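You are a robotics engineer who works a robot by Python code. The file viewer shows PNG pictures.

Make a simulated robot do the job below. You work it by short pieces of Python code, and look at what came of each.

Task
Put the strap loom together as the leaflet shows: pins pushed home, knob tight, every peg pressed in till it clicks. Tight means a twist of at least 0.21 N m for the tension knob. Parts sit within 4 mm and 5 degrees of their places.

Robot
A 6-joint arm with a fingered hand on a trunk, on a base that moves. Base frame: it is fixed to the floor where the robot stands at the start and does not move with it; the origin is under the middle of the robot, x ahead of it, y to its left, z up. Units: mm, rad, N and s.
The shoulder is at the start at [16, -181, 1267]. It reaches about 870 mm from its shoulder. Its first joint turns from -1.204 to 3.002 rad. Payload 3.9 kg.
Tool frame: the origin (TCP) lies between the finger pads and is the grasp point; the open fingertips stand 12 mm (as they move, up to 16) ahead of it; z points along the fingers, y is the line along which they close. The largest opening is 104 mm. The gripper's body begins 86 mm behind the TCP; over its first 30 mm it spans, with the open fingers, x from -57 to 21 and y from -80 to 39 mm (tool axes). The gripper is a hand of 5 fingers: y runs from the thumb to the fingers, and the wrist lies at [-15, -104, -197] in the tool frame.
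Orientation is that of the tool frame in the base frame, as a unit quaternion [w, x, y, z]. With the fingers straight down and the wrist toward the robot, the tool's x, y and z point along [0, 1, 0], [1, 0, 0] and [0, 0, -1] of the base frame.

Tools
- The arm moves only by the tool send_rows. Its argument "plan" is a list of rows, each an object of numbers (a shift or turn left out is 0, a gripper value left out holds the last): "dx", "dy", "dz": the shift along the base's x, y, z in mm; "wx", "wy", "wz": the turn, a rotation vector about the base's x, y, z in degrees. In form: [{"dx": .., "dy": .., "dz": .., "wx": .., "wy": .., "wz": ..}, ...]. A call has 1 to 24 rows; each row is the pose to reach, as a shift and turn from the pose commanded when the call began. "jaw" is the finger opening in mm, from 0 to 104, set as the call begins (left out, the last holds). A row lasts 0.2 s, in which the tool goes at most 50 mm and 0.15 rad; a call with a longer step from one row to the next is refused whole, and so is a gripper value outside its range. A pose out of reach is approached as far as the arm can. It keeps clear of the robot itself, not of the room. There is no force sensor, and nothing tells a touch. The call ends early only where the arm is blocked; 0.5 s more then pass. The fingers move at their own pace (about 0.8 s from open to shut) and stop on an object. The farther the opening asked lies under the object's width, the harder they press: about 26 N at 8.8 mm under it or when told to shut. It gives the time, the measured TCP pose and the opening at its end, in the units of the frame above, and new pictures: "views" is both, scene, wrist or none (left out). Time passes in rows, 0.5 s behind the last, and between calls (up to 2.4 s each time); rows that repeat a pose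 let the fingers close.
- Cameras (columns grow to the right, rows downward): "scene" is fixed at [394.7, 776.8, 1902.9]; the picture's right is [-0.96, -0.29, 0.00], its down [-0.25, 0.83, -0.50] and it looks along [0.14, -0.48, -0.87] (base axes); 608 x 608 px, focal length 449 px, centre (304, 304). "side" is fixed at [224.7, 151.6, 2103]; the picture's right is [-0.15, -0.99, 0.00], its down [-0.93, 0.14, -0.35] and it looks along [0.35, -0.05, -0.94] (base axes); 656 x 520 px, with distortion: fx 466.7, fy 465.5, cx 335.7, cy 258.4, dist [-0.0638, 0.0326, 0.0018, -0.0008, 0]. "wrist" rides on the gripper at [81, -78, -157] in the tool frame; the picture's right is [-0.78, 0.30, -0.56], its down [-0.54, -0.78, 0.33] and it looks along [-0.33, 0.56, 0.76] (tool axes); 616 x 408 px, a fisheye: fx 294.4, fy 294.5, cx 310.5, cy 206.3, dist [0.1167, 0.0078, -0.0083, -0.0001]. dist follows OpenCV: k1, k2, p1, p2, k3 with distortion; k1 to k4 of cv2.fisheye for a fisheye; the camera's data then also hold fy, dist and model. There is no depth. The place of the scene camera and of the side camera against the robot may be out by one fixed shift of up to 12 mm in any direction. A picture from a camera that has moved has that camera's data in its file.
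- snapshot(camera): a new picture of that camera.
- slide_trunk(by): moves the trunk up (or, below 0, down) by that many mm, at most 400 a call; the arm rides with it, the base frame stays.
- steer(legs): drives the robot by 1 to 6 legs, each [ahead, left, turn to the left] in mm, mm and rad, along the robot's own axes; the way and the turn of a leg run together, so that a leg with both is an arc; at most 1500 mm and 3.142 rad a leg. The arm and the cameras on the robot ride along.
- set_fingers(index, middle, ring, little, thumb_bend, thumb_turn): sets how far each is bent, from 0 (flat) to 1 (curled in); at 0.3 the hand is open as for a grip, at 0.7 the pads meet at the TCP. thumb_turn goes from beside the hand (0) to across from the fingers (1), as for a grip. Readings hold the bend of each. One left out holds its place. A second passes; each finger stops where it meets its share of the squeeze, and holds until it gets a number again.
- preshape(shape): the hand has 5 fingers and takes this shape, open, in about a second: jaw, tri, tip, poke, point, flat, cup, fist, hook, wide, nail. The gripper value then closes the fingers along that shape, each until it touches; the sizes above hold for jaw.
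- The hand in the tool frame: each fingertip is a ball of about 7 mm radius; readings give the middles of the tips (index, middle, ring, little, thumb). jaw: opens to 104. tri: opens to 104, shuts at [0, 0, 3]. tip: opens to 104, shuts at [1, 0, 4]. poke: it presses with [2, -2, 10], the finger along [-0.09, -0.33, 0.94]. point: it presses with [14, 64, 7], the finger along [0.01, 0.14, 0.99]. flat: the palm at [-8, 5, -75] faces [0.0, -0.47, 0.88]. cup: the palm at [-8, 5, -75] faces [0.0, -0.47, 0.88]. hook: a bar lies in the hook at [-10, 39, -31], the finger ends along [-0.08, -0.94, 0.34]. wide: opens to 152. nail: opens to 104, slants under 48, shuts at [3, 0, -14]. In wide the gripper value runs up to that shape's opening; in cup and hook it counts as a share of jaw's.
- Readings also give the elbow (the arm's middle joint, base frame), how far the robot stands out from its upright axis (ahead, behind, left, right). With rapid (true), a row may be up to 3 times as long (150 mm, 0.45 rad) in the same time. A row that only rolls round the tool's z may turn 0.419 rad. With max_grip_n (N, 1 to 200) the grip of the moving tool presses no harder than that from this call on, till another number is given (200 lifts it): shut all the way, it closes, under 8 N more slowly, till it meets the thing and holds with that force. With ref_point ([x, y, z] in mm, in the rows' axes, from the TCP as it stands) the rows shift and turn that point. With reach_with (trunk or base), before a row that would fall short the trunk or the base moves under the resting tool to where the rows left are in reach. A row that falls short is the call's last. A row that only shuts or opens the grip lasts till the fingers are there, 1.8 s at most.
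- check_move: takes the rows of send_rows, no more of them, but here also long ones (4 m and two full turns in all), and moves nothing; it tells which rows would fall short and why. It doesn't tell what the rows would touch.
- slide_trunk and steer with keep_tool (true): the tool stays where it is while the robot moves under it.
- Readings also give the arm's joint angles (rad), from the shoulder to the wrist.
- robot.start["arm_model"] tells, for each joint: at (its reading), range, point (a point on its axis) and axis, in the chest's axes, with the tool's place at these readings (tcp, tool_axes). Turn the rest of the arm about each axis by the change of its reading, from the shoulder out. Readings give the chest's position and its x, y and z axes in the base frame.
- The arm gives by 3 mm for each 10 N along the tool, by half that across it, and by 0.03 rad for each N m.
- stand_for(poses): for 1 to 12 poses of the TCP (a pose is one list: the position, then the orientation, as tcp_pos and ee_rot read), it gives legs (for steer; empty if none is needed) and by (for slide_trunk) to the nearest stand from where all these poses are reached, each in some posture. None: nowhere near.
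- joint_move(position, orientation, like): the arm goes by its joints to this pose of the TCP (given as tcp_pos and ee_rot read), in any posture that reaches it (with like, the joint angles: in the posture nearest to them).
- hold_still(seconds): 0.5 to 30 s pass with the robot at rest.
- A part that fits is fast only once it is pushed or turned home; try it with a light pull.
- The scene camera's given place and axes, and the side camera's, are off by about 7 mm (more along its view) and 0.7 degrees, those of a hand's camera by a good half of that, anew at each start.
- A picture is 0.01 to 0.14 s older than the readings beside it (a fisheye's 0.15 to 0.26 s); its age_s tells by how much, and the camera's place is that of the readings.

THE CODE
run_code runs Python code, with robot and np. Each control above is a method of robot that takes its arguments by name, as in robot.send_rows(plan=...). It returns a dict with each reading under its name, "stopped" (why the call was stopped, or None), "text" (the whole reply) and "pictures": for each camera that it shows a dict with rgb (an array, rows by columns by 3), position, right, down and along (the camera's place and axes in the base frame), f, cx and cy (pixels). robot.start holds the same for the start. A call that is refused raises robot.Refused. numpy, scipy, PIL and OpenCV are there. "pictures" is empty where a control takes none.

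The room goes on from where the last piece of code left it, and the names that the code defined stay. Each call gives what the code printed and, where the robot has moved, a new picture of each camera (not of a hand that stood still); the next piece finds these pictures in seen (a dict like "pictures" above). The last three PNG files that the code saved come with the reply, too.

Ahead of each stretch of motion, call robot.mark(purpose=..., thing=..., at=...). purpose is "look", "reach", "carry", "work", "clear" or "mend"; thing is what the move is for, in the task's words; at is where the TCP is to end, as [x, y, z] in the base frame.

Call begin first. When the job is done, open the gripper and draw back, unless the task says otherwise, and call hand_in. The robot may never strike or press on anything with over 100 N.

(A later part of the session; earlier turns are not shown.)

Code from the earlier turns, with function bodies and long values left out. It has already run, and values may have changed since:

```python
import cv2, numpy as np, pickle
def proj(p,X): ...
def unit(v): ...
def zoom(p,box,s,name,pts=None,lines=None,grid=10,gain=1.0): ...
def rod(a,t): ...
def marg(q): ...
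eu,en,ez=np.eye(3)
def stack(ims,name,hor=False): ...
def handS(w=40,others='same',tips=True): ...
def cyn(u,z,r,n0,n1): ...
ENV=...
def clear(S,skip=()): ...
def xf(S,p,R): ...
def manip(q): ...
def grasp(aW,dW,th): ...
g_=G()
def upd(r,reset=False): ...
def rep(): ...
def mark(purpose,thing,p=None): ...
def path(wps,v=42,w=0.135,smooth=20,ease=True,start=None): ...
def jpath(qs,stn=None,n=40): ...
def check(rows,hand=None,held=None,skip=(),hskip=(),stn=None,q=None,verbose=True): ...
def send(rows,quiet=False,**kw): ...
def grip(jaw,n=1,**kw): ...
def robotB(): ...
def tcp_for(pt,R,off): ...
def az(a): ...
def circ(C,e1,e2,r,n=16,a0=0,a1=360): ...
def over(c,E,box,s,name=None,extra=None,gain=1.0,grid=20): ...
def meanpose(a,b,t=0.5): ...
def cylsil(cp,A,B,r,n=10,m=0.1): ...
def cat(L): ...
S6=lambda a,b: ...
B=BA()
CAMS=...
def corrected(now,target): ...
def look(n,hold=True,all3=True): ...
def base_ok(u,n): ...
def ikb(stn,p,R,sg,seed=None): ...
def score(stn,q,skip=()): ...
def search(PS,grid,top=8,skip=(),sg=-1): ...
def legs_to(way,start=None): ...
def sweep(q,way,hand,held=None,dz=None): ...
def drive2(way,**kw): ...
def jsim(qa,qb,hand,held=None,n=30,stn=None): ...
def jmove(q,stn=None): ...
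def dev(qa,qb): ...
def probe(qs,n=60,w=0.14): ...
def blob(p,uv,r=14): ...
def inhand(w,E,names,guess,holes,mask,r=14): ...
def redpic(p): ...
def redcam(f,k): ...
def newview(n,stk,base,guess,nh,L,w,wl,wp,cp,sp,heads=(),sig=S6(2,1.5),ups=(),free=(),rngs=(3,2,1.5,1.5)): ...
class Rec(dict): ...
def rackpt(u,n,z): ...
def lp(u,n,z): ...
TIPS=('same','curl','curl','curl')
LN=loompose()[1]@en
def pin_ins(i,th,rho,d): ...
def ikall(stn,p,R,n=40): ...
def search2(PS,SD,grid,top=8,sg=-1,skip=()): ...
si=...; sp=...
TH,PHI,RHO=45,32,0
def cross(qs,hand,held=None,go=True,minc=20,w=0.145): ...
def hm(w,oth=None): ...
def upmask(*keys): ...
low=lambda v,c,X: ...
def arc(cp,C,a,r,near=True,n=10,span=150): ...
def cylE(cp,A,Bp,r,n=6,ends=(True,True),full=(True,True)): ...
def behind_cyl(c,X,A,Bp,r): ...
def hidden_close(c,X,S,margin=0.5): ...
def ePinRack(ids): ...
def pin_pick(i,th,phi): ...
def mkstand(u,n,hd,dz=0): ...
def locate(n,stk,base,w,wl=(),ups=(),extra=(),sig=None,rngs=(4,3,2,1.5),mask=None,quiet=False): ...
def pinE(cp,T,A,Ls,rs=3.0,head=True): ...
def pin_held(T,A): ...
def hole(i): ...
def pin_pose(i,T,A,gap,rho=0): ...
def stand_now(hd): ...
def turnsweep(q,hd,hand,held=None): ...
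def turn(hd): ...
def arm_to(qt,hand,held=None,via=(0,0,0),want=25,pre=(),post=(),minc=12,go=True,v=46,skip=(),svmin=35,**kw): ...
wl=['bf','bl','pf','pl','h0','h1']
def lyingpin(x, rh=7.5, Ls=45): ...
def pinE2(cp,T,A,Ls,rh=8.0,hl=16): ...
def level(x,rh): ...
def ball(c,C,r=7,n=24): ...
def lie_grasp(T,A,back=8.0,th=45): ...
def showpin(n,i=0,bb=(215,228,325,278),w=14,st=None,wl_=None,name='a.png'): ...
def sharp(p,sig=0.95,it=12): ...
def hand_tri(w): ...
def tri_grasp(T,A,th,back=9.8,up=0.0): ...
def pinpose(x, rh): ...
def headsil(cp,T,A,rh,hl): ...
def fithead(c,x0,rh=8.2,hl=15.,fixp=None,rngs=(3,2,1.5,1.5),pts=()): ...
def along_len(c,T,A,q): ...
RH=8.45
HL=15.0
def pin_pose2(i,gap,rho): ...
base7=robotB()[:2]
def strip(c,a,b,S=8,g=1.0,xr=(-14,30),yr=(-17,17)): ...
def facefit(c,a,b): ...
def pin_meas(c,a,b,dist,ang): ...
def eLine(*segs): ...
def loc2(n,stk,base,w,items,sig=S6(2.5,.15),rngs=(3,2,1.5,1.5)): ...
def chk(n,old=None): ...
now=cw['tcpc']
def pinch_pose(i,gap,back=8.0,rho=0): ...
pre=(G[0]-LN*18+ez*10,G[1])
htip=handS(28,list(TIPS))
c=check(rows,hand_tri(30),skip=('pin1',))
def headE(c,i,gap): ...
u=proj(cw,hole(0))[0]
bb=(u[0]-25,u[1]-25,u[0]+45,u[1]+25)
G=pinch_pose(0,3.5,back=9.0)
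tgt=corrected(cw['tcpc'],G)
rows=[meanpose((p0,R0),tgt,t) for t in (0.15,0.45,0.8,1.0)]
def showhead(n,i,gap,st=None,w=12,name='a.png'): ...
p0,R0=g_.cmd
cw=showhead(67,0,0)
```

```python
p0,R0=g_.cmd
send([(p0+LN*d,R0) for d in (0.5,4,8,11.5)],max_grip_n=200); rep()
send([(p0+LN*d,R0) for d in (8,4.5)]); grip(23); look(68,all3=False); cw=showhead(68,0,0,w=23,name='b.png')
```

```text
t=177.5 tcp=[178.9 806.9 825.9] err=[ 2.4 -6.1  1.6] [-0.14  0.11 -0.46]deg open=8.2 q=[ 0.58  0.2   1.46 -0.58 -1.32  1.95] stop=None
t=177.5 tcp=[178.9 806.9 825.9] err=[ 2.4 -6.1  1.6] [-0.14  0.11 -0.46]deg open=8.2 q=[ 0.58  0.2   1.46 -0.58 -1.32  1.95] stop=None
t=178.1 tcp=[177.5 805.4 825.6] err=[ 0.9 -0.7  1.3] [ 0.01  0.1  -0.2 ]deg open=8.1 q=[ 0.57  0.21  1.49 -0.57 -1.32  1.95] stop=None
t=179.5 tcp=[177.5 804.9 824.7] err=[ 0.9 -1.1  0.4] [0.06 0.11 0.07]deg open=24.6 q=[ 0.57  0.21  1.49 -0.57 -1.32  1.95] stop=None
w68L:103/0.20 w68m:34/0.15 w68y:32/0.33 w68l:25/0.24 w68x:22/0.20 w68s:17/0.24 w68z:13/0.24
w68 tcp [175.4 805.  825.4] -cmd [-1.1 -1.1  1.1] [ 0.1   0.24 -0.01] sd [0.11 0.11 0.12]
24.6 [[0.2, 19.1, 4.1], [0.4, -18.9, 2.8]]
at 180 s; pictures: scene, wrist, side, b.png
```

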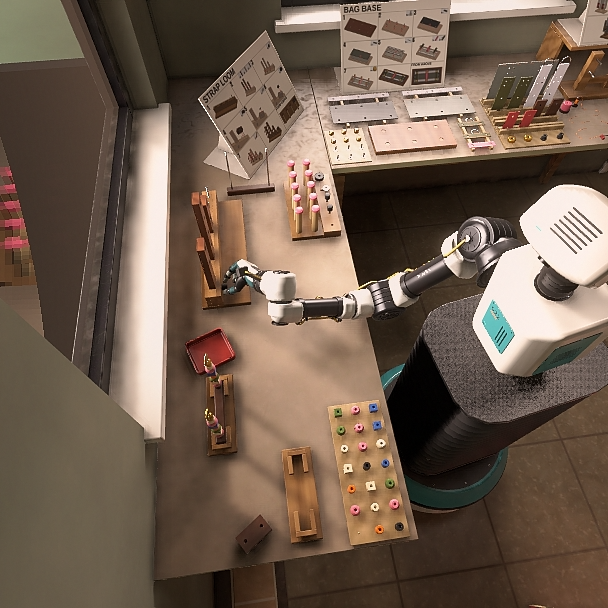

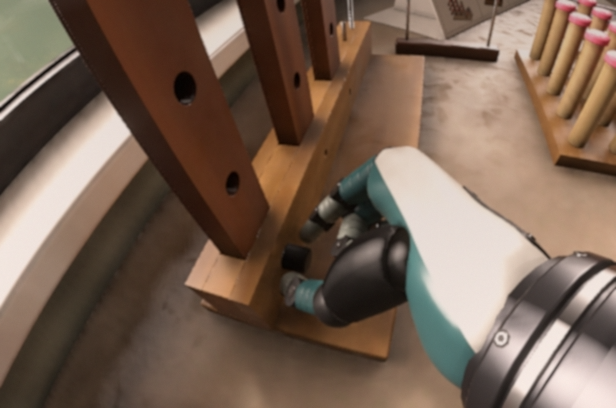

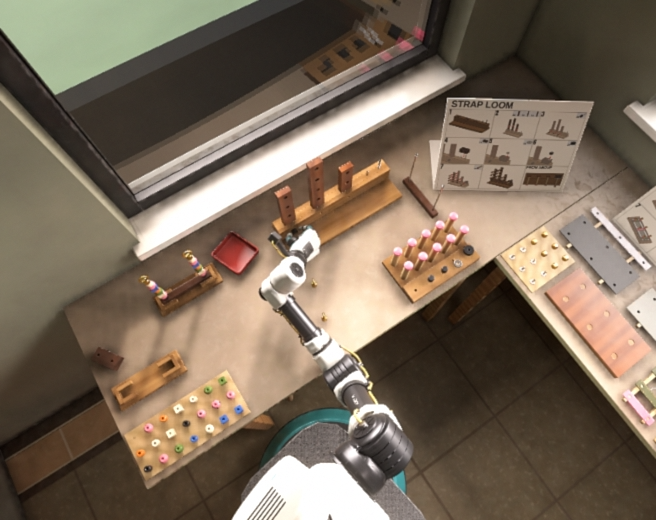

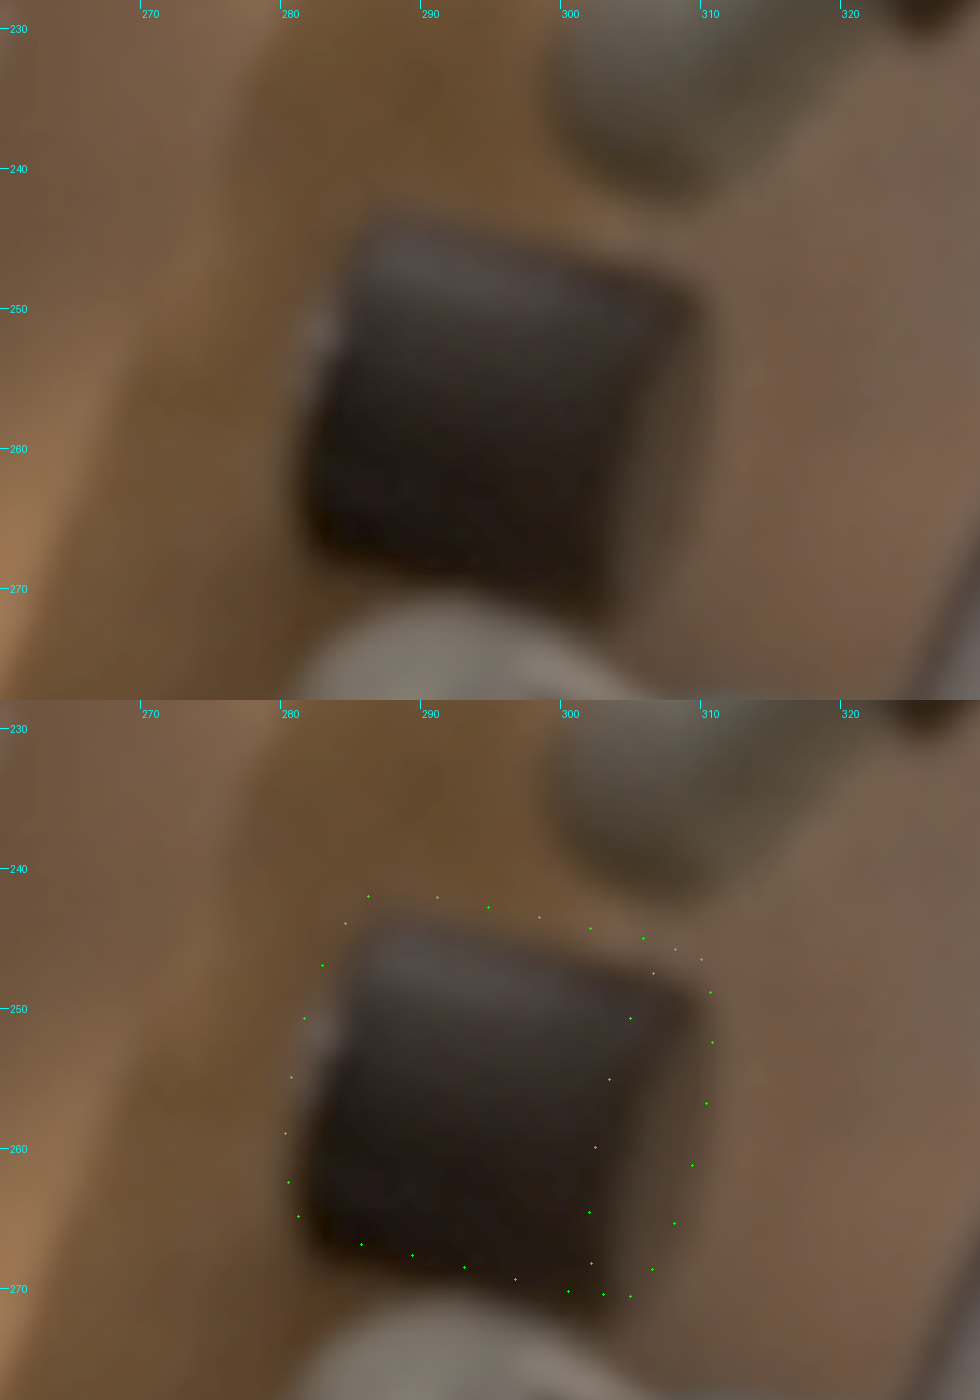

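```python
p0,R0=g_.cmd; grip(0,max_grip_n=2); print(g_.r['fingertips'][0],g_.r['fingertips'][4])
send([(p0-LN*d,R0) for d in (2,4)]); look(69,all3=False); cw=showhead(69,0,0,w=16)
```

```text
t=181.1 tcp=[177.7 804.8 825. ] err=[ 1.1 -1.2  0.7] [ 0.3   0.21 -0.01]deg open=12.2 q=[ 0.57  0.21  1.49 -0.57 -1.32  1.95] stop=None
[1.1, 13.9, 4.2] [0.0, -15.9, 3.0]
t=181.8 tcp=[177.3 800.6 823.5] err=[ 0.7 -1.4 -0.8] [ 0.02  0.16 -0.05]deg open=11.5 q=[ 0.56  0.21  1.51 -0.57 -1.33  1.95] stop=None
w69L:113/0.22 w69m:33/0.13 w69y:32/0.26 w69l:25/0.32 w69x:23/0.12 w69s:18/0.19 w69z:13/0.31
w69 tcp [175.3 801.  825.3] -cmd [-1.3 -1.   1. ] [ 0.02  0.19 -0.04] sd [0.12 0.11 0.12]
11.5 [[1.1, 13.9, 4.2], [0.0, -15.9, 3.0]]
at 182 s; pictures: scene, wrist, side, a.png
```

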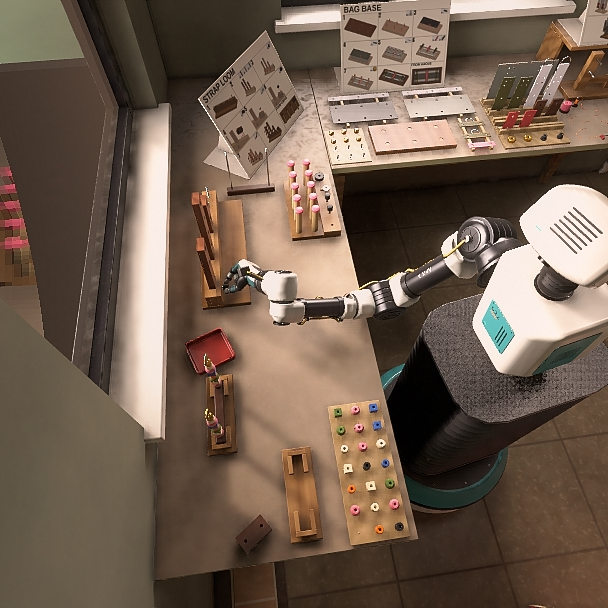

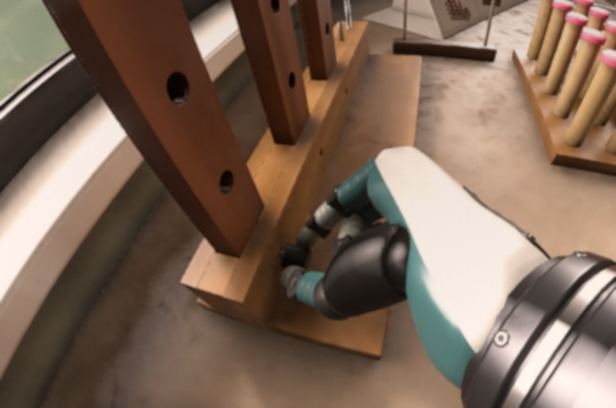

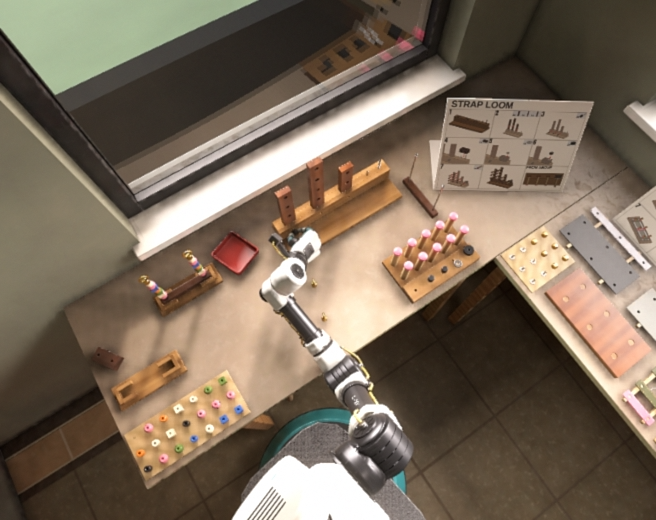

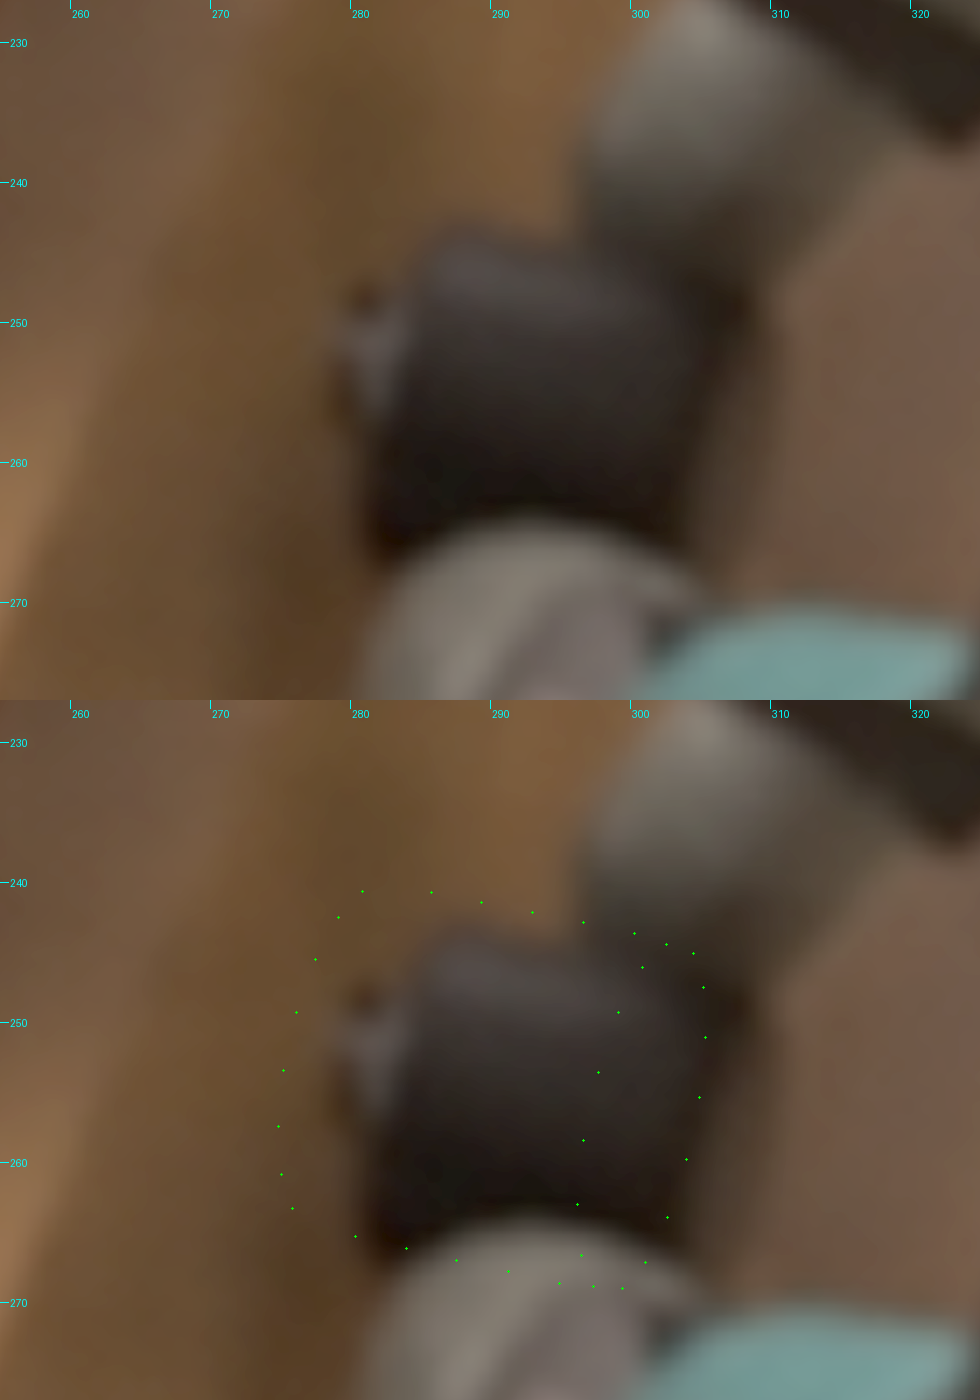

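```python
p0,R0=g_.cmd
send([(p0+LN*d,R0) for d in (3,6,8.5,6,4.6)],max_grip_n=15); mark('clear','pin',g_.p-LN*20); grip(28)
ENV.pop('pin1',None); ENV['hd0']=cyn(hole(0)[0],hole(0)[2],8.5,hole(0)[1]-15,hole(0)[1])
u0,n0,h0=robotB()
def pinch_ins(i,gap): return pinch_pose(i,gap,9.0)
for hd in (-24,-21,-18,-15,-12,-9,-6):
    stn=stand_now(hd); out=[]
    for nm,P_,sd in (('p1',pin_pick(1,TH,PHI),sp),('p2',pin_pick(2,TH,PHI),sp),('h1a',pinch_ins(1,52),si),('h1b',pinch_ins(1,-4),si),('h2a',pinch_ins(2,52),si),('h2b',pinch_ins(2,-4),si)):
        q,e=stn.ik(*P_,sd); out.append('%s %s'%(nm,'--' if e>0.2 else '%.2f/%d/%d'%(marg(q),manip(q),clear(stn.arm(q))[0])))
    print(hd,' | '.join(out))
```

```text
t=183.5 tcp=[177.6 807.  825.9] err=[1.1 0.3 1.6] [ 0.18  0.17 -0.14]deg open=11.0 q=[ 0.57  0.21  1.48 -0.57 -1.32  1.95] stop=None
t=185.1 tcp=[177.1 807.1 823.6] err=[ 0.5  0.5 -0.7] [ 0.17  0.13 -0.04]deg open=27.4 q=[ 0.57  0.21  1.48 -0.57 -1.32  1.95] stop=None
-24 p1 0.44/-59/171 | p2 0.59/-64/164 | h1a 0.11/-73/43 | h1b 0.13/-52/41 | h2a 0.30/-66/57 | h2b --
-21 p1 0.42/-44/167 | p2 0.56/-48/163 | h1a 0.16/-76/39 | h1b 0.17/-59/43 | h2a 0.36/-71/57 | h2b 0.31/-27/65
-18 p1 -- | p2 -- | h1a 0.22/-79/36 | h1b 0.22/-65/44 | h2a 0.42/-75/57 | h2b 0.39/-43/68
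-15 p1 -- | p2 -- | h1a 0.28/-82/32 | h1b 0.28/-70/40 | h2a 0.48/-79/52 | h2b 0.45/-53/69
-12 p1 -- | p2 -- | h1a 0.34/-85/29 | h1b 0.33/-74/34 | h2a 0.55/-83/47 | h2b 0.51/-61/64
-9 p1 -- | p2 -- | h1a 0.41/-88/26 | h1b 0.39/-78/29 | h2a 0.62/-86/42 | h2b 0.57/-68/59
-6 p1 -- | p2 -- | h1a 0.48/-91/23 | h1b 0.45/-82/25 | h2a 0.69/-89/39 | h2b 0.63/-73/57
at 185 s; pictures: scene, wrist, side
```

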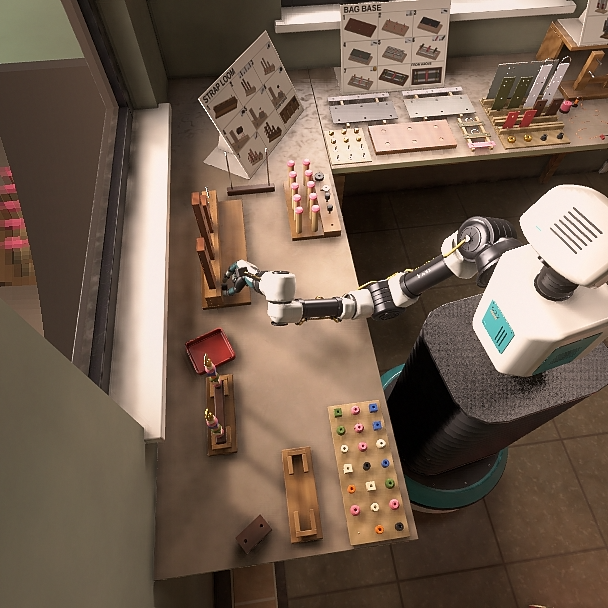

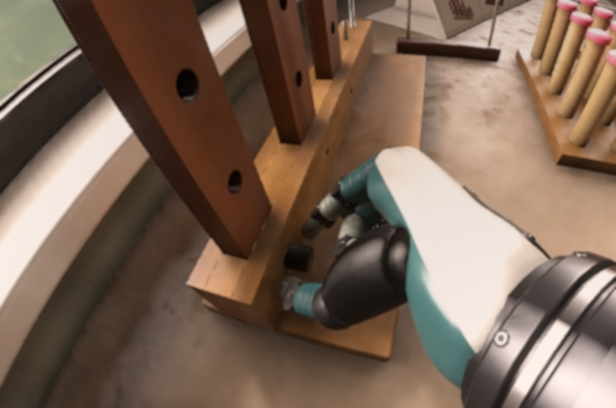

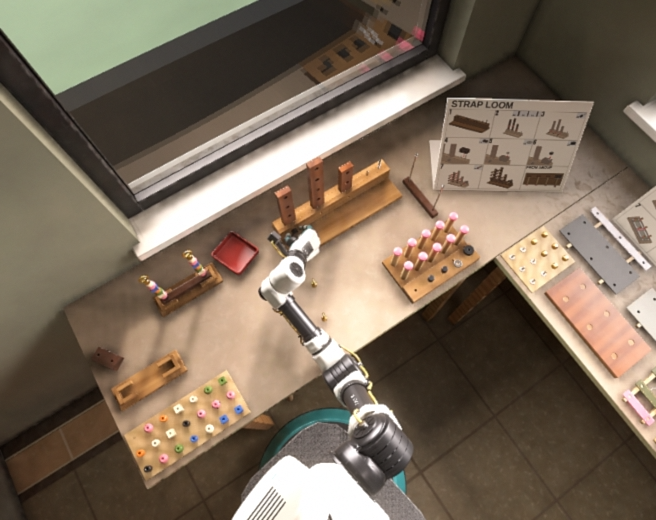

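```python
HD=-21.2; stn=stand_now(HD); Gp=pin_pick(1,TH,PHI); print(Gp[0])
hi=(Gp[0]+np.array([-5,-5,100]),Gp[1]); qt,e=stn.ik(*hi,sp); print(e,qt,manip(qt))
print('sweep',turnsweep(qt,HD,htip))
p0,R0=g_.cmd; pre=[(p0-LN*22+ez*12,R0)]
rows=arm_to(qt,htip,via=(0,0,10),pre=pre,go=False,skip=('hd0',),want=20)
for d in (100,70,45,20,0):
    P_=(Gp[0]+np.array([0,0,d]),Gp[1]); q,e=stn.ik(*P_,qt); print(d,round(e,2),q,round(manip(q)),clear(xf(htip,*P_),('pin2',)),clear(stn.arm(q)))
```

```text
[420.32 466.83 838.9 ]
23.295728719694395 [-0.02  1.46  2.23  0.85 -0.68 -0.33] 5.919915573456136
sweep (26.5, 'pgh00')
rows=22 ikerr=0.0 marg=0.29 sv=-99..-7 dq=0.15 arm=(14.1, 'table', 0) hand=(17.4, 'beam', 91, 0) held=(1000000000.0,) qend=[ 0.09  1.31  2.22  0.9  -0.82 -0.47]
100 12.36 [-0.08  1.54  2.19  0.78 -0.59 -0.22] 13 (36.6, 'pgh01', 91) (223.1, 'pgh00', 29)
70 0.01 [-0.01  1.29  2.17  0.77 -0.74 -0.41] -10 (23.8, 'pgh01', 91) (209.3, 'pgh00', 29)
45 0.03 [ 0.03  1.14  2.15  0.75 -0.81 -0.54] -26 (18.7, 'pgh00', 40) (195.9, 'pgh00', 29)
20 0.0 [ 0.03  1.03  2.12  0.72 -0.83 -0.63] -38 (11.6, 'pgh01', 83) (182.2, 'rack', 28)
0 0.0 [ 0.03  0.96  2.09  0.69 -0.84 -0.69] -46 (10.7, 'pgh01', 83) (168.2, 'rack', 28)
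at 185 s; pictures: none, as the robot has not moved
```

```python
res=[]
for HD in (-21.5,-23):
    stn=stand_now(HD)
    for du,dn,dz in [(a,b,c) for a in (-30,0,30,60) for b in (-60,-30,0) for c in (45,65,85)]:
        P_=(Gp[0]+np.array([du,dn,dz]),Gp[1]); q,e=stn.ik(*P_,sp)
        if e>0.1 or manip(q)>-22: continue
        h=robotB()[2]; sw=min(min(clear(xf(htip,*s.fk(q)))[:2],clear(s.arm(q))[:2]) for s in[stand_now(h+(HD-h)*t) for t in np.linspace(0,1,16)])
        res.append((sw[0],HD,du,dn,dz,round(manip(q)),sw[1]))
for r_ in sorted(res,reverse=True)[:14]: print(r_)
```

```text
(11.8, -23, -30, 0, 85, -33, 'pgh00')
(9.2, -23, 60, 0, 85, -39, 'pgh01')
(8.8, -23, 30, 0, 85, -35, 'pgh10')
(8.8, -23, 0, 0, 85, -33, 'pgh00')
(2.0, -21.5, -30, 0, 45, -32, 'pgh00')
(1.5, -23, -30, 0, 45, -42, 'pgh00')
(-0.5, -21.5, -30, 0, 65, -25, 'pgh00')
(-1.2, -23, -30, 0, 65, -37, 'pgh00')
(-7.0, -21.5, 60, 0, 65, -28, 'pgh01')
(-7.5, -23, 60, 0, 65, -44, 'pgh01')
(-11.2, -23, 30, 0, 65, -40, 'pgh10')
(-11.2, -23, 0, 0, 65, -38, 'pgh00')
(-12.1, -23, 30, 0, 45, -45, 'pgh10')
(-12.9, -21.5, 30, 0, 45, -31, 'peg10')
at 185 s; pictures: none, as the robot has not moved
```

```python
HD=-22.0; stn=stand_now(HD); prep=(Gp[0]+np.array([0,-3,42]),Gp[1]); qp,e=stn.ik(*prep,sp); print(qp,manip(qp),clear(xf(htip,*prep)))
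p0,R0=g_.cmd; q_up=g_.stn.ik(p0-LN*40+ez*60,R0,g_.q)[0]; h=robotB()[2]; stands=[stand_now(h+(HD-h)*t) for t in np.linspace(0,1,14)]
best=[]
for t in (0.4,0.55,0.7,0.85):
    qm=q_up+(qp-q_up)*t; P_=stn.fk(qm)
    for z in (935,955,975):
        for dr in (0,30,60):
            q,e=stn.ik(np.r_[P_[0][:2]+dr*np.array([0.5,0.85]),z],P_[1],qm)
            if e>0.1: continue
            sw=min(min(clear(xf(htip,*s.fk(q)))[:2],clear(s.arm(q))[:2]) for s in stands)
            js=jsim(q,qp,htip,stn=stn,n=12); svs=[manip(q+(qp-q)*k) for k in np.linspace(0,1,8)]
            print(t,z,dr,stn.fk(q)[0].round(),g_.stn.fk(q)[0].round(),round(max(svs)),sw,js); best.append((t,z,dr,q))
```

```text
[ 0.07  1.06  2.15  0.76 -0.87 -0.61] -32.776407865233125 (21.6, 'pgh00', 40)
0.4 935 0 [481. 474. 935.] [197. 751. 935.] -33 (16.8, 'pgh01') (15.8, 'pgh01', np.float64(0.73))
0.4 935 30 [496. 500. 935.] [196. 780. 935.] -33 (16.8, 'pgh02') (11.6, 'pgh02', np.float64(0.55))
0.4 935 60 [511. 525. 935.] [195. 810. 935.] -33 (-1.9, 'upM') (8.6, 'pgh02', np.float64(0.64))
0.4 955 0 [481. 474. 955.] [197. 751. 955.] -33 (36.8, 'pgh01') (17.3, 'pgh01', np.float64(0.73))
0.4 955 30 [496. 500. 955.] [196. 780. 955.] -33 (23.1, 'upM') (13.8, 'pgh01', np.float64(0.82))
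0.4 955 60 [511. 525. 955.] [195. 810. 955.] -33 (-1.9, 'upM') (9.9, 'pgh02', np.float64(0.64))
0.4 975 0 [481. 474. 975.] [197. 751. 975.] -33 (51.8, 'upM') (17.2, 'pgh01', np.float64(0.82))
0.4 975 30 [496. 500. 975.] [196. 780. 975.] -33 (23.1, 'upM') (14.3, 'pgh01', np.float64(0.82))
0.4 975 60 [511. 525. 975.] [195. 810. 975.] -33 (-1.9, 'upM') (12.4, 'pgh02', np.float64(0.73))
0.55 935 0 [476. 466. 935.] [196. 741. 935.] -33 (16.5, 'pgh01') (17.3, 'pgh01', np.float64(0.73))
0.55 935 30 [491. 492. 935.] [195. 771. 935.] -33 (16.7, 'pgh11') (11.3, 'pgh02', np.float64(0.45))
0.55 935 60 [506. 517. 935.] [194. 800. 935.] -33 (-1.8, 'upM') (5.9, 'pgh02', np.float64(0.55))
0.55 955 0 [476. 466. 955.] [196. 741. 955.] -33 (36.5, 'pgh01') (17.9, 'pgh01', np.float64(0.73))
0.55 955 30 [491. 492. 955.] [195. 771. 955.] -33 (27.8, 'upM') (14.9, 'pgh01', np.float64(0.73))
0.55 955 60 [506. 517. 955.] [194. 800. 955.] -33 (-1.7, 'upM') (9.1, 'pgh02', np.float64(0.64))
0.55 975 0 [476. 466. 975.] [196. 741. 975.] -33 (56.5, 'pgh01') (18.8, 'pgh01', np.float64(0.73))
0.55 975 30 [491. 492. 975.] [195. 771. 975.] -33 (27.8, 'upM') (14.8, 'pgh01', np.float64(0.82))
0.55 975 60 [506. 517. 975.] [194. 800. 975.] -33 (-1.7, 'upM') (11.9, 'pgh02', np.float64(0.64))
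0.7 935 0 [464. 462. 935.] [189. 731. 935.] -33 (18.1, 'pgh01') (19.3, 'pgh01', np.float64(0.64))
0.7 935 30 [479. 488. 935.] [188. 761. 935.] -33 (18.6, 'pgh11') (13.0, 'pgh01', np.float64(0.64))
0.7 935 60 [494. 513. 935.] [187. 790. 935.] -33 (12.0, 'upM') (3.9, 'pgh02', np.float64(0.45))
0.7 955 0 [464. 462. 955.] [189. 731. 955.] -33 (38.1, 'pgh01') (20.3, 'pgh01', np.float64(0.73))
0.7 955 30 [479. 488. 955.] [188. 761. 955.] -33 (38.4, 'pgh11') (13.9, 'pgh01', np.float64(0.73))
0.7 955 60 [494. 513. 955.] [187. 790. 955.] -33 (12.0, 'upM') (9.3, 'pgh02', np.float64(0.55))
0.7 975 0 [464. 462. 975.] [189. 731. 975.] -33 (58.1, 'pgh01') (20.2, 'pgh01', np.float64(0.73))
0.7 975 30 [479. 488. 975.] [188. 761. 975.] -33 (41.6, 'upM') (14.9, 'pgh01', np.float64(0.73))
0.7 975 60 [494. 513. 975.] [187. 790. 975.] -33 (12.1, 'upM') (12.5, 'pgh01', np.float64(0.82))
0.85 935 0 [446. 461. 935.] [174. 721. 935.] -26 (21.2, 'pgh10') (21.5, 'pgh00', np.float64(0.91))
0.85 935 30 [461. 487. 935.] [173. 751. 935.] -33 (21.2, 'pgh01') (11.8, 'pgh01', np.float64(0.55))
0.85 935 60 [476. 512. 935.] [172. 780. 935.] -33 (17.9, 'upM') (5.7, 'pgh02', np.float64(0.36))
0.85 955 0 [446. 461. 955.] [174. 721. 955.] -22 (41.2, 'pgh10') (21.3, 'pgh00', np.float64(0.91))
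0.85 955 30 [461. 487. 955.] [173. 751. 955.] -33 (41.2, 'pgh01') (13.6, 'pgh01', np.float64(0.64))
0.85 955 60 [476. 512. 955.] [172. 780. 955.] -33 (17.9, 'upM') (10.1, 'pgh01', np.float64(0.73))
0.85 975 0 [446. 461. 975.] [174. 721. 975.] -20 (61.1, 'pgh10') (21.0, 'pgh00', np.float64(0.91))
0.85 975 30 [461. 487. 975.] [173. 751. 975.] -33 (47.5, 'upM') (14.5, 'pgh01', np.float64(0.64))
0.85 975 60 [476. 512. 975.] [172. 780. 975.] -33 (18.0, 'upM') (11.2, 'pgh01', np.float64(0.73))
at 185 s; pictures: none, as the robot has not moved
```

```python
qm=[b[3] for b in best if b[:3]==(0.7,955,0)][0]
mark('reach','pin',Gp[0]); p0,R0=g_.cmd
arm_to(qm,htip,via=(0,-15,10),pre=[(p0-LN*24+ez*14,R0)],skip=('hd0',),want=25)
turn(HD); base8=robotB()[:2]; B.par('st8',B.v['st5'],[3,3,2,.3])
qp,e=g_.stn.ik(*prep,qp); rows=path(jpath([g_.q,qp],n=20),smooth=8,w=0.145,v=40); c=check(rows,htip)
if c['hand'][0]>14 and c['sv'].max()<-15: send(rows); look(70)
print([o['name'] for o in B.obs if o['name'][1:3] in('36','37','38')])
```

```text
rows=16 ikerr=0.0 marg=0.42 sv=-99..-37 dq=0.14 arm=(14.0, 'table', 0) hand=(18.6, 'beam', 91, 0) held=(1000000000.0,) qend=[ 0.35  0.95  2.09  0.52 -1.22  0.16]
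t=188.8 tcp=[190.7 731.4 952.9] err=[ 0.4 -1.3  0.2] [ 0.07  0.2  -0.28]deg open=27.4 q=[ 0.36  0.94  2.11  0.51 -1.24  0.16] stop=None
t=190.6 tcp=[464.9 464.1 951.8] err=[0. 0. 0.] [0. 0. 0.]deg open=27.4 q=[ 0.36  0.94  2.1   0.52 -1.23  0.16] stop=None
robot [-144.7  119.7  -21.4]
rows=7 ikerr=0.0 marg=0.36 sv=-36..-31 dq=0.13 arm=(196.8, 'pgh00', 6) hand=(20.1, 'pgh01', 45, 4) held=(1000000000.0,) qend=[ 0.06  1.08  2.15  0.75 -0.86 -0.59]
t=192.5 tcp=[420.  465.1 881.7] err=[-0.3  1.2  0.8] [ 0.16 -0.11  0.15]deg open=27.4 q=[ 0.06  1.08  2.16  0.74 -0.87 -0.59] stop=None
['w36L', 'w36m', 'w36y', 'w36l', 'w36x', 'w36N', 'w37L', 'w37m', 'w37y', 'w37l', 'w37x', 'w37N', 'w38L', 'w38m', 'w38y', 'w38l', 'w38x', 'w38N']
at 193 s; pictures: scene, wrist, side
```

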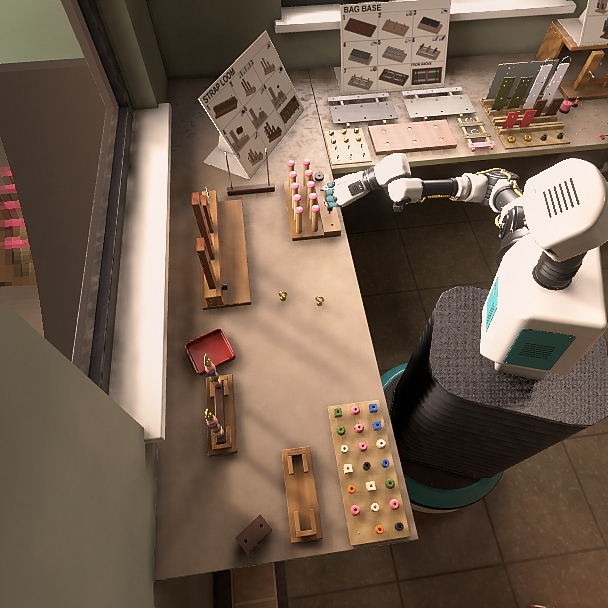

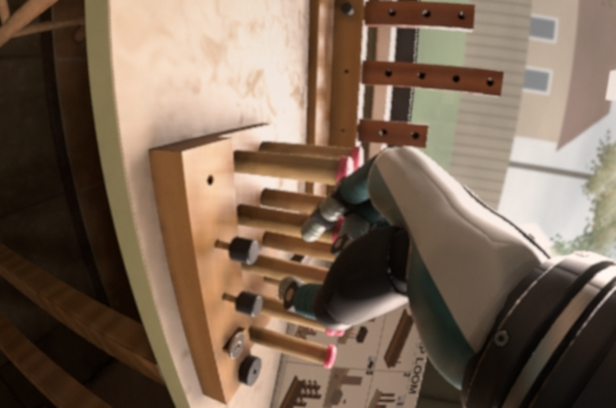

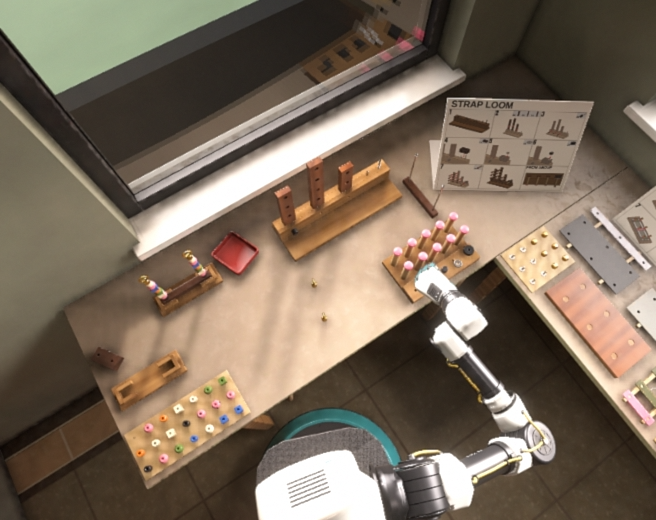

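```python
print(B.v['pin0'],B.v['pin1'],B.v['pin2'],B.sd.get('pin1'),B.v['st5'],[B.v['dw%d'%k][:3] for k in (34,35,36,37,38)])
B.v['pind'][:]=[8.45,15.2,3.0]; B.v['pinz'][:]=827.1
def locrack(n,w,ids):
    return locate(n,'st8',base8,w,['bf','pf','h1','h2'],['uM','uL','uS'],extra=[('N',ePinRack(ids),1.0)],sig=S6(2.0,.2))
tp,names=locrack(70,28,[1,2]); cw=CAMS['w70'](B.v); print(B.v['dw70'][:3])
B.draw(names,(130,0,520,408),2.6,'b.png',gain=1.3)
B.draw(names,(190,225,300,335),9,'a.png',gain=1.3)
```

```text
[373.44 467.23] [423.3  467.52] [473.36 467.63] None [-1.46 -0.77  0.01 -0.05] [array([0.  , 0.99, 0.39]), array([-0.11, -0.06,  0.01]), array([-0.27,  1.49,  0.96]), array([-0.16,  3.13,  0.47]), array([0.07, 3.22, 0.4 ])]
w70L:79/0.25 w70m:30/0.12 w70y:40/0.14 w70l:66/0.25 w70x:47/0.24 w70s:32/0.37 w70z:30/0.15 w70N:57/0.33
w70 tcp [416.7 465.4 881.8] -cmd [-3.6  1.5  0.9] [ 0.28 -0.03 -0.07] sd [0.4  0.41 0.33]
[-1.19  1.71  0.11]
at 193 s; pictures: b.png, a.png
```

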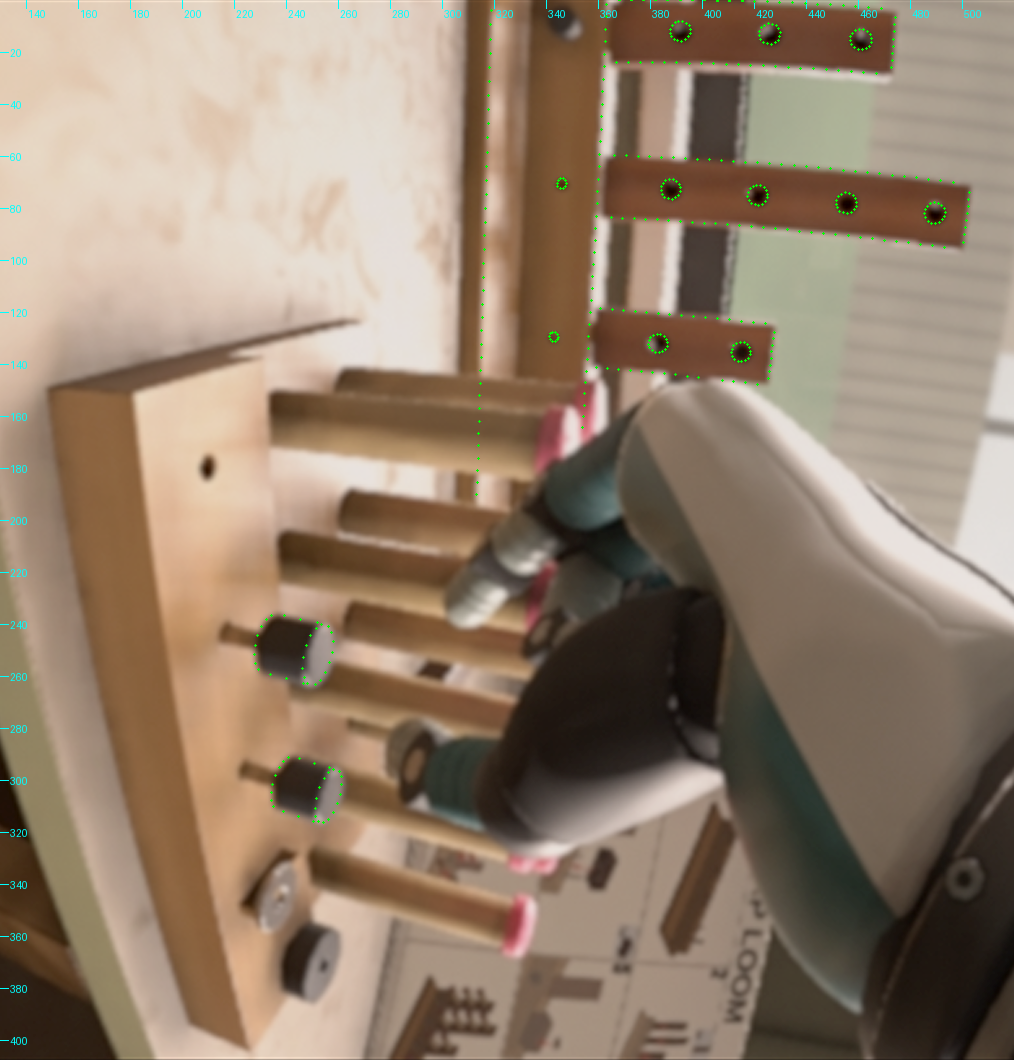

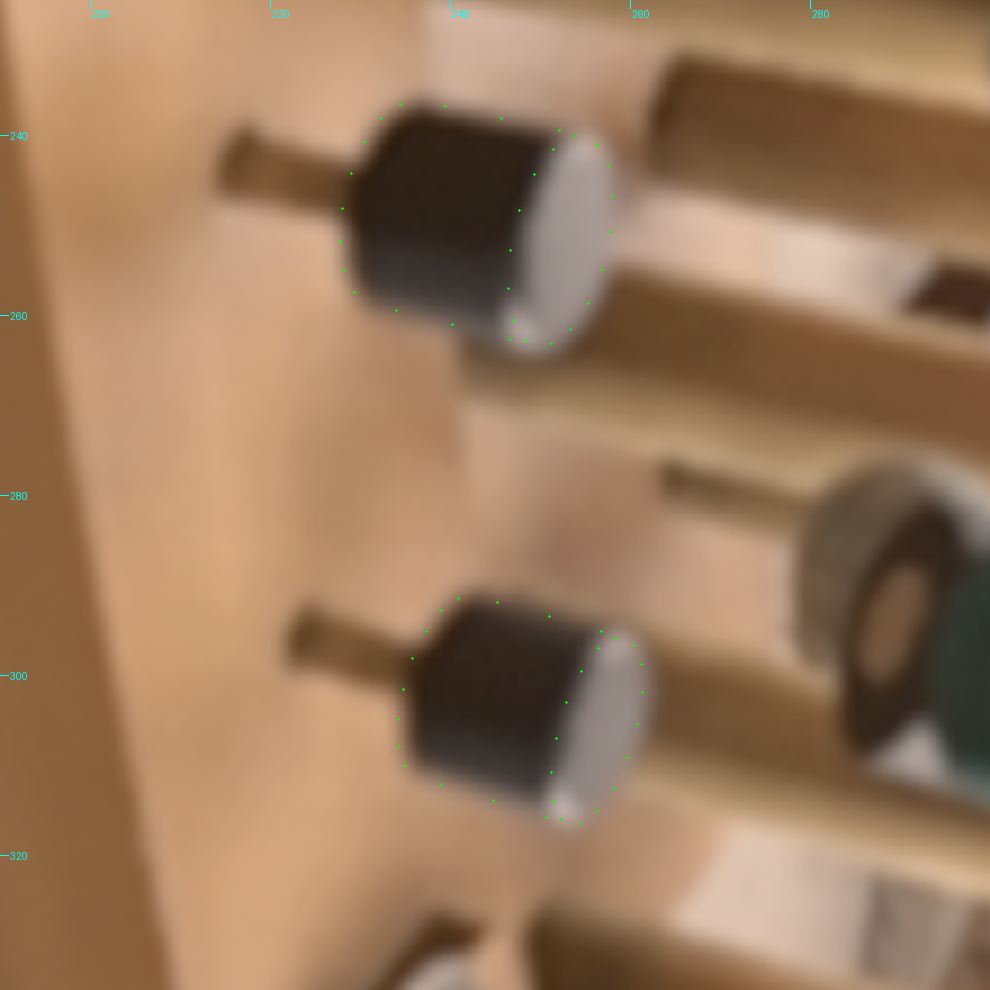

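```python
print([o['name'] for o in B.obs if o['name'].endswith('N')], B.sg['pind'],B.sg['pin1'],B.sg['pinz'],B.sg['dw37'],B.sg['st5'])
B.par('rkz',[810.],[3.]); 
def eHoleRack(ids): return lambda v,c:cat([circ(np.r_[v['pin%d'%i],v['rkz']],eu,en,3.4,12) for i in ids])
def eShaft(ids): return lambda v,c:cat(sum([cylsil(c['position'],np.r_[v['pin%d'%i],v['rkz']+1],np.r_[v['pin%d'%i],v['pinz']-5],v['pind'][2],3) for i in ids],[]))
B.add('w70O',CAMS['w70'],eHoleRack([0]),hm(28),w=1.0); B.add('w70F',CAMS['w70'],eShaft([1,2]),hm(28),w=1.0)
B.sg['pind'][:]=[1,1,.5]; 
for k in ('dw36','dw37','dw38','dw70'): B.sg[k]=S6(0.8,.15)
sel=[o['name'] for o in B.obs if o['name'][1:3] in ('34','35','36','37','70')]; print(sel)
free=['pin0','pin1','pin2','pind','pinz','rkz','st5','st8','dw34','dw35','dw36','dw37','dw70']
B.solve(free,only=sel,rngs=(2,1.5,1.5)); B.pr(*free)
print(np.linalg.norm(B.v['pin1']-B.v['pin0']),np.linalg.norm(B.v['pin2']-B.v['pin1'])); cw=CAMS['w70'](B.v); print(cw['tcpc'][0],cw['tcpc'][0]-g_.cmd[0])
B.draw([n for n in sel if n.startswith('w70')],(185,165,305,335),6.5,'a.png',gain=1.3)
```

```text
['w35N', 'w0N', 's0N', 'c0N', 'w36N', 'w37N', 'w38N', 'w70N'] [1.  2.  0.3] [3. 3.] [5.] [1.5 1.5 1.5 0.  0.  0. ] [2.5 2.5 1.  0.1]
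['w34L', 'w34m', 'w34y', 'w34l', 'w34x', 'w34s', 'w34z', 'w35L', 'w35m', 'w35y', 'w35l', 'w35x', 'w35s', 'w35z', 'w35H', 'w35N', 'w36L', 'w36m', 'w36y', 'w36l', 'w36x', 'w36N', 'w37L', 'w37m', 'w37y', 'w37l', 'w37x', 'w37N', 'w70L', 'w70m', 'w70y', 'w70l', 'w70x', 'w70s', 'w70z', 'w70N', 'w70O', 'w70F']
w34L:120/0.20 w34m:38/0.15 w34y:48/0.14 w34l:40/0.12 w34x:32/0.12 w34s:27/0.28 w34z:32/0.20 w35L:114/0.14 w35m:52/0.29 w35y:42/0.15 w35l:66/0.15 w35x:61/0.31 w35s:32/0.58 w35z:28/0.18 w35H:84/0.31 w35N:77/0.19 w36L:65/0.13 w36m:52/0.23 w36y:42/0.18 w36l:66/0.12 w36x:63/0.40 w36N:90/0.29 w37L:52/0.18 w37m:52/0.29 w37y:44/0.21 w37l:66/0.11 w37x:63/0.29 w37N:61/0.27 w70L:79/0.21 w70m:30/0.12 w70y:37/0.12 w70l:66/0.23 w70x:48/0.25 w70s:31/0.37 w70z:30/0.18 w70N:58/0.20 w70O:12/0.11 w70F:12/0.09
pin0 [373.37 466.88] +- [0.36 0.49]
pin1 [423.07 467.23] +- [0.43 0.49]
pin2 [472.75 467.51] +- [0.52 0.49]
pind [ 8.53 15.4   2.89] +- [0.07 0.12 0.13]
pinz [828.1] +- [0.52]
rkz [812.36] +- [0.6]
st5 [-1.2   0.63  0.79 -0.03] +- [0.78 0.7  0.47 0.07]
st8 [-2.8   0.88  0.91 -0.06] +- [1.21 1.37 0.82 0.13]
dw34 [-0.    0.98  0.39  0.09 -0.01 -0.01] +- [0.19 0.25 0.18 0.08 0.04 0.06]
dw35 [ 0.08 -1.36 -0.76  0.21  0.11 -0.04] +- [0.48 0.47 0.47 0.05 0.04 0.07]
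dw36 [ 0.04  0.18  0.82  0.01 -0.07 -0.02] +- [0.5  0.48 0.46 0.06 0.05 0.08]
dw37 [-0.26  1.66  0.67  0.03 -0.08  0.  ] +- [0.51 0.5  0.47 0.07 0.05 0.08]
dw70 [-0.1   0.12  0.14  0.02 -0.04 -0.06] +- [0.78 0.78 0.74 0.06 0.05 0.12]
49.700889460221624 49.67714801865932
[416.51 465.38 882.7 ] [-3.81  1.55  1.8 ]
at 193 s; pictures: a.png
```

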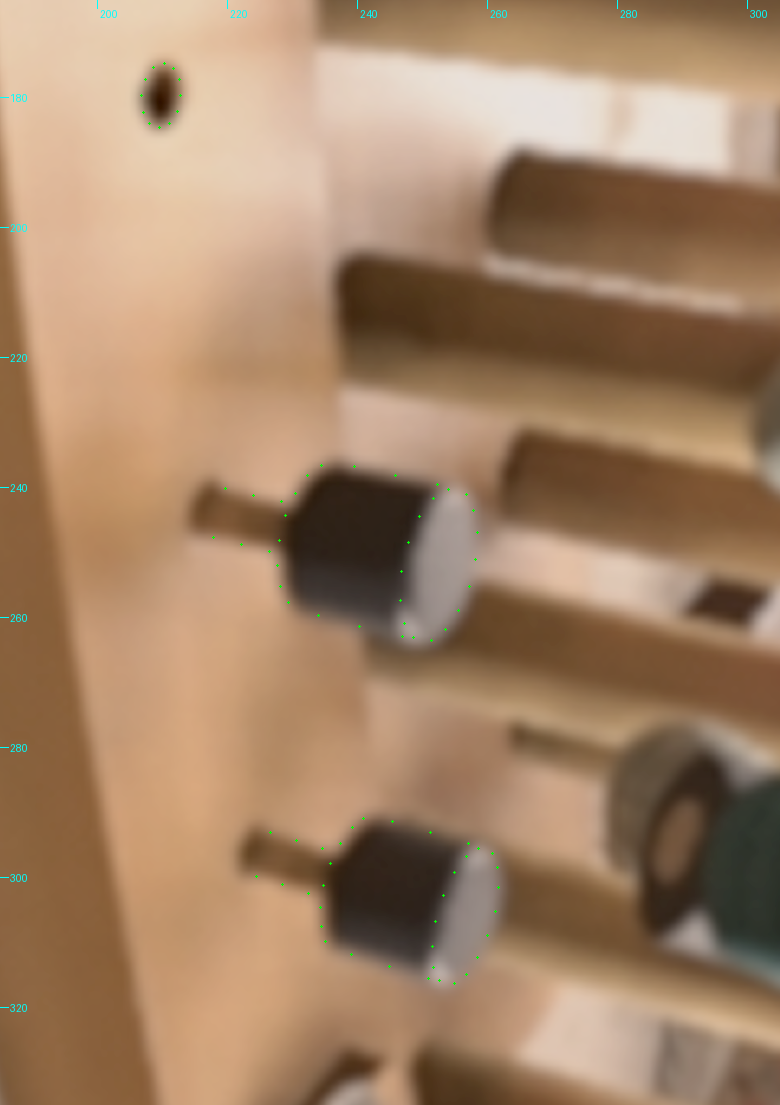

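```python
def pinB(i):
    T=np.r_[B.v['pin%d'%i],B.v['pinz'][0]]; return T
def pick2(i,c):
    R=grasp(-ez,az(PHI),TH); T=pinB(i); T=T+unit(T-c['position'])*0.8
    return tcp_for(T+ez*9.0,R,[0.8,-0.9,3.35]),R
Gp=pick2(1,cw); tgt=corrected(cw['tcpc'],Gp); print(Gp[0])
rows=path([(tgt[0]+ez*18,tgt[1]),tgt],v=14,smooth=4); check(rows,htip,skip=('pin2',)); mark('reach','pin',Gp[0]); send(rows); look(71,all3=False)
def locrack(n,w,ids,holes=(),quiet=False):
    ex=[('N',ePinRack(ids),1.0)]+([('O',eHoleRack(holes),1.0)] if holes else [])
    return locate(n,'st8',base8,w,['bf','pf','h1','h2'],['uM','uL','uS'],extra=ex,sig=S6(1.0,.15))
tp,names=locrack(71,28,[1,2],[0]); cw=CAMS['w71'](B.v); print('off',tp[0]-Gp[0],'in tool',tp[1].T@(Gp[0]-tp[0]),B.v['dw71'][:3])
B.draw(names,(235,175,345,340),6.5,'a.png',gain=1.3)
```

```text
[421.45 467.61 839.63]
rows=5 ikerr=0.0 marg=0.37 sv=-50..-34 dq=0.04 arm=(168.0, 'rack', 4) hand=(11.1, 'pgh01', 83, 2) held=(1000000000.0,) qend=[ 0.07  0.92  2.08  0.72 -0.86 -0.74]
t=194.4 tcp=[424.3 466.8 837.2] err=[-1.   0.7 -0.6] [-0.36  0.2  -0.15]deg open=27.4 q=[ 0.08  0.91  2.08  0.71 -0.89 -0.74] stop=None
w71L:64/0.29 w71m:30/0.10 w71y:41/0.20 w71l:65/0.23 w71x:63/0.38 w71s:35/0.34 w71z:31/0.18 w71N:32/0.17 w71O:12/0.14
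w71 tcp [421.9 467.9 838.9] -cmd [-3.3  1.8  1.1] [-0.27  0.07 -0.23] sd [0.23 0.34 0.17]
off [ 0.49  0.3  -0.68] in tool [-0.07  0.   -0.89] [0.61 0.23 0.7 ]
at 195 s; pictures: scene, wrist, side, a.png
```

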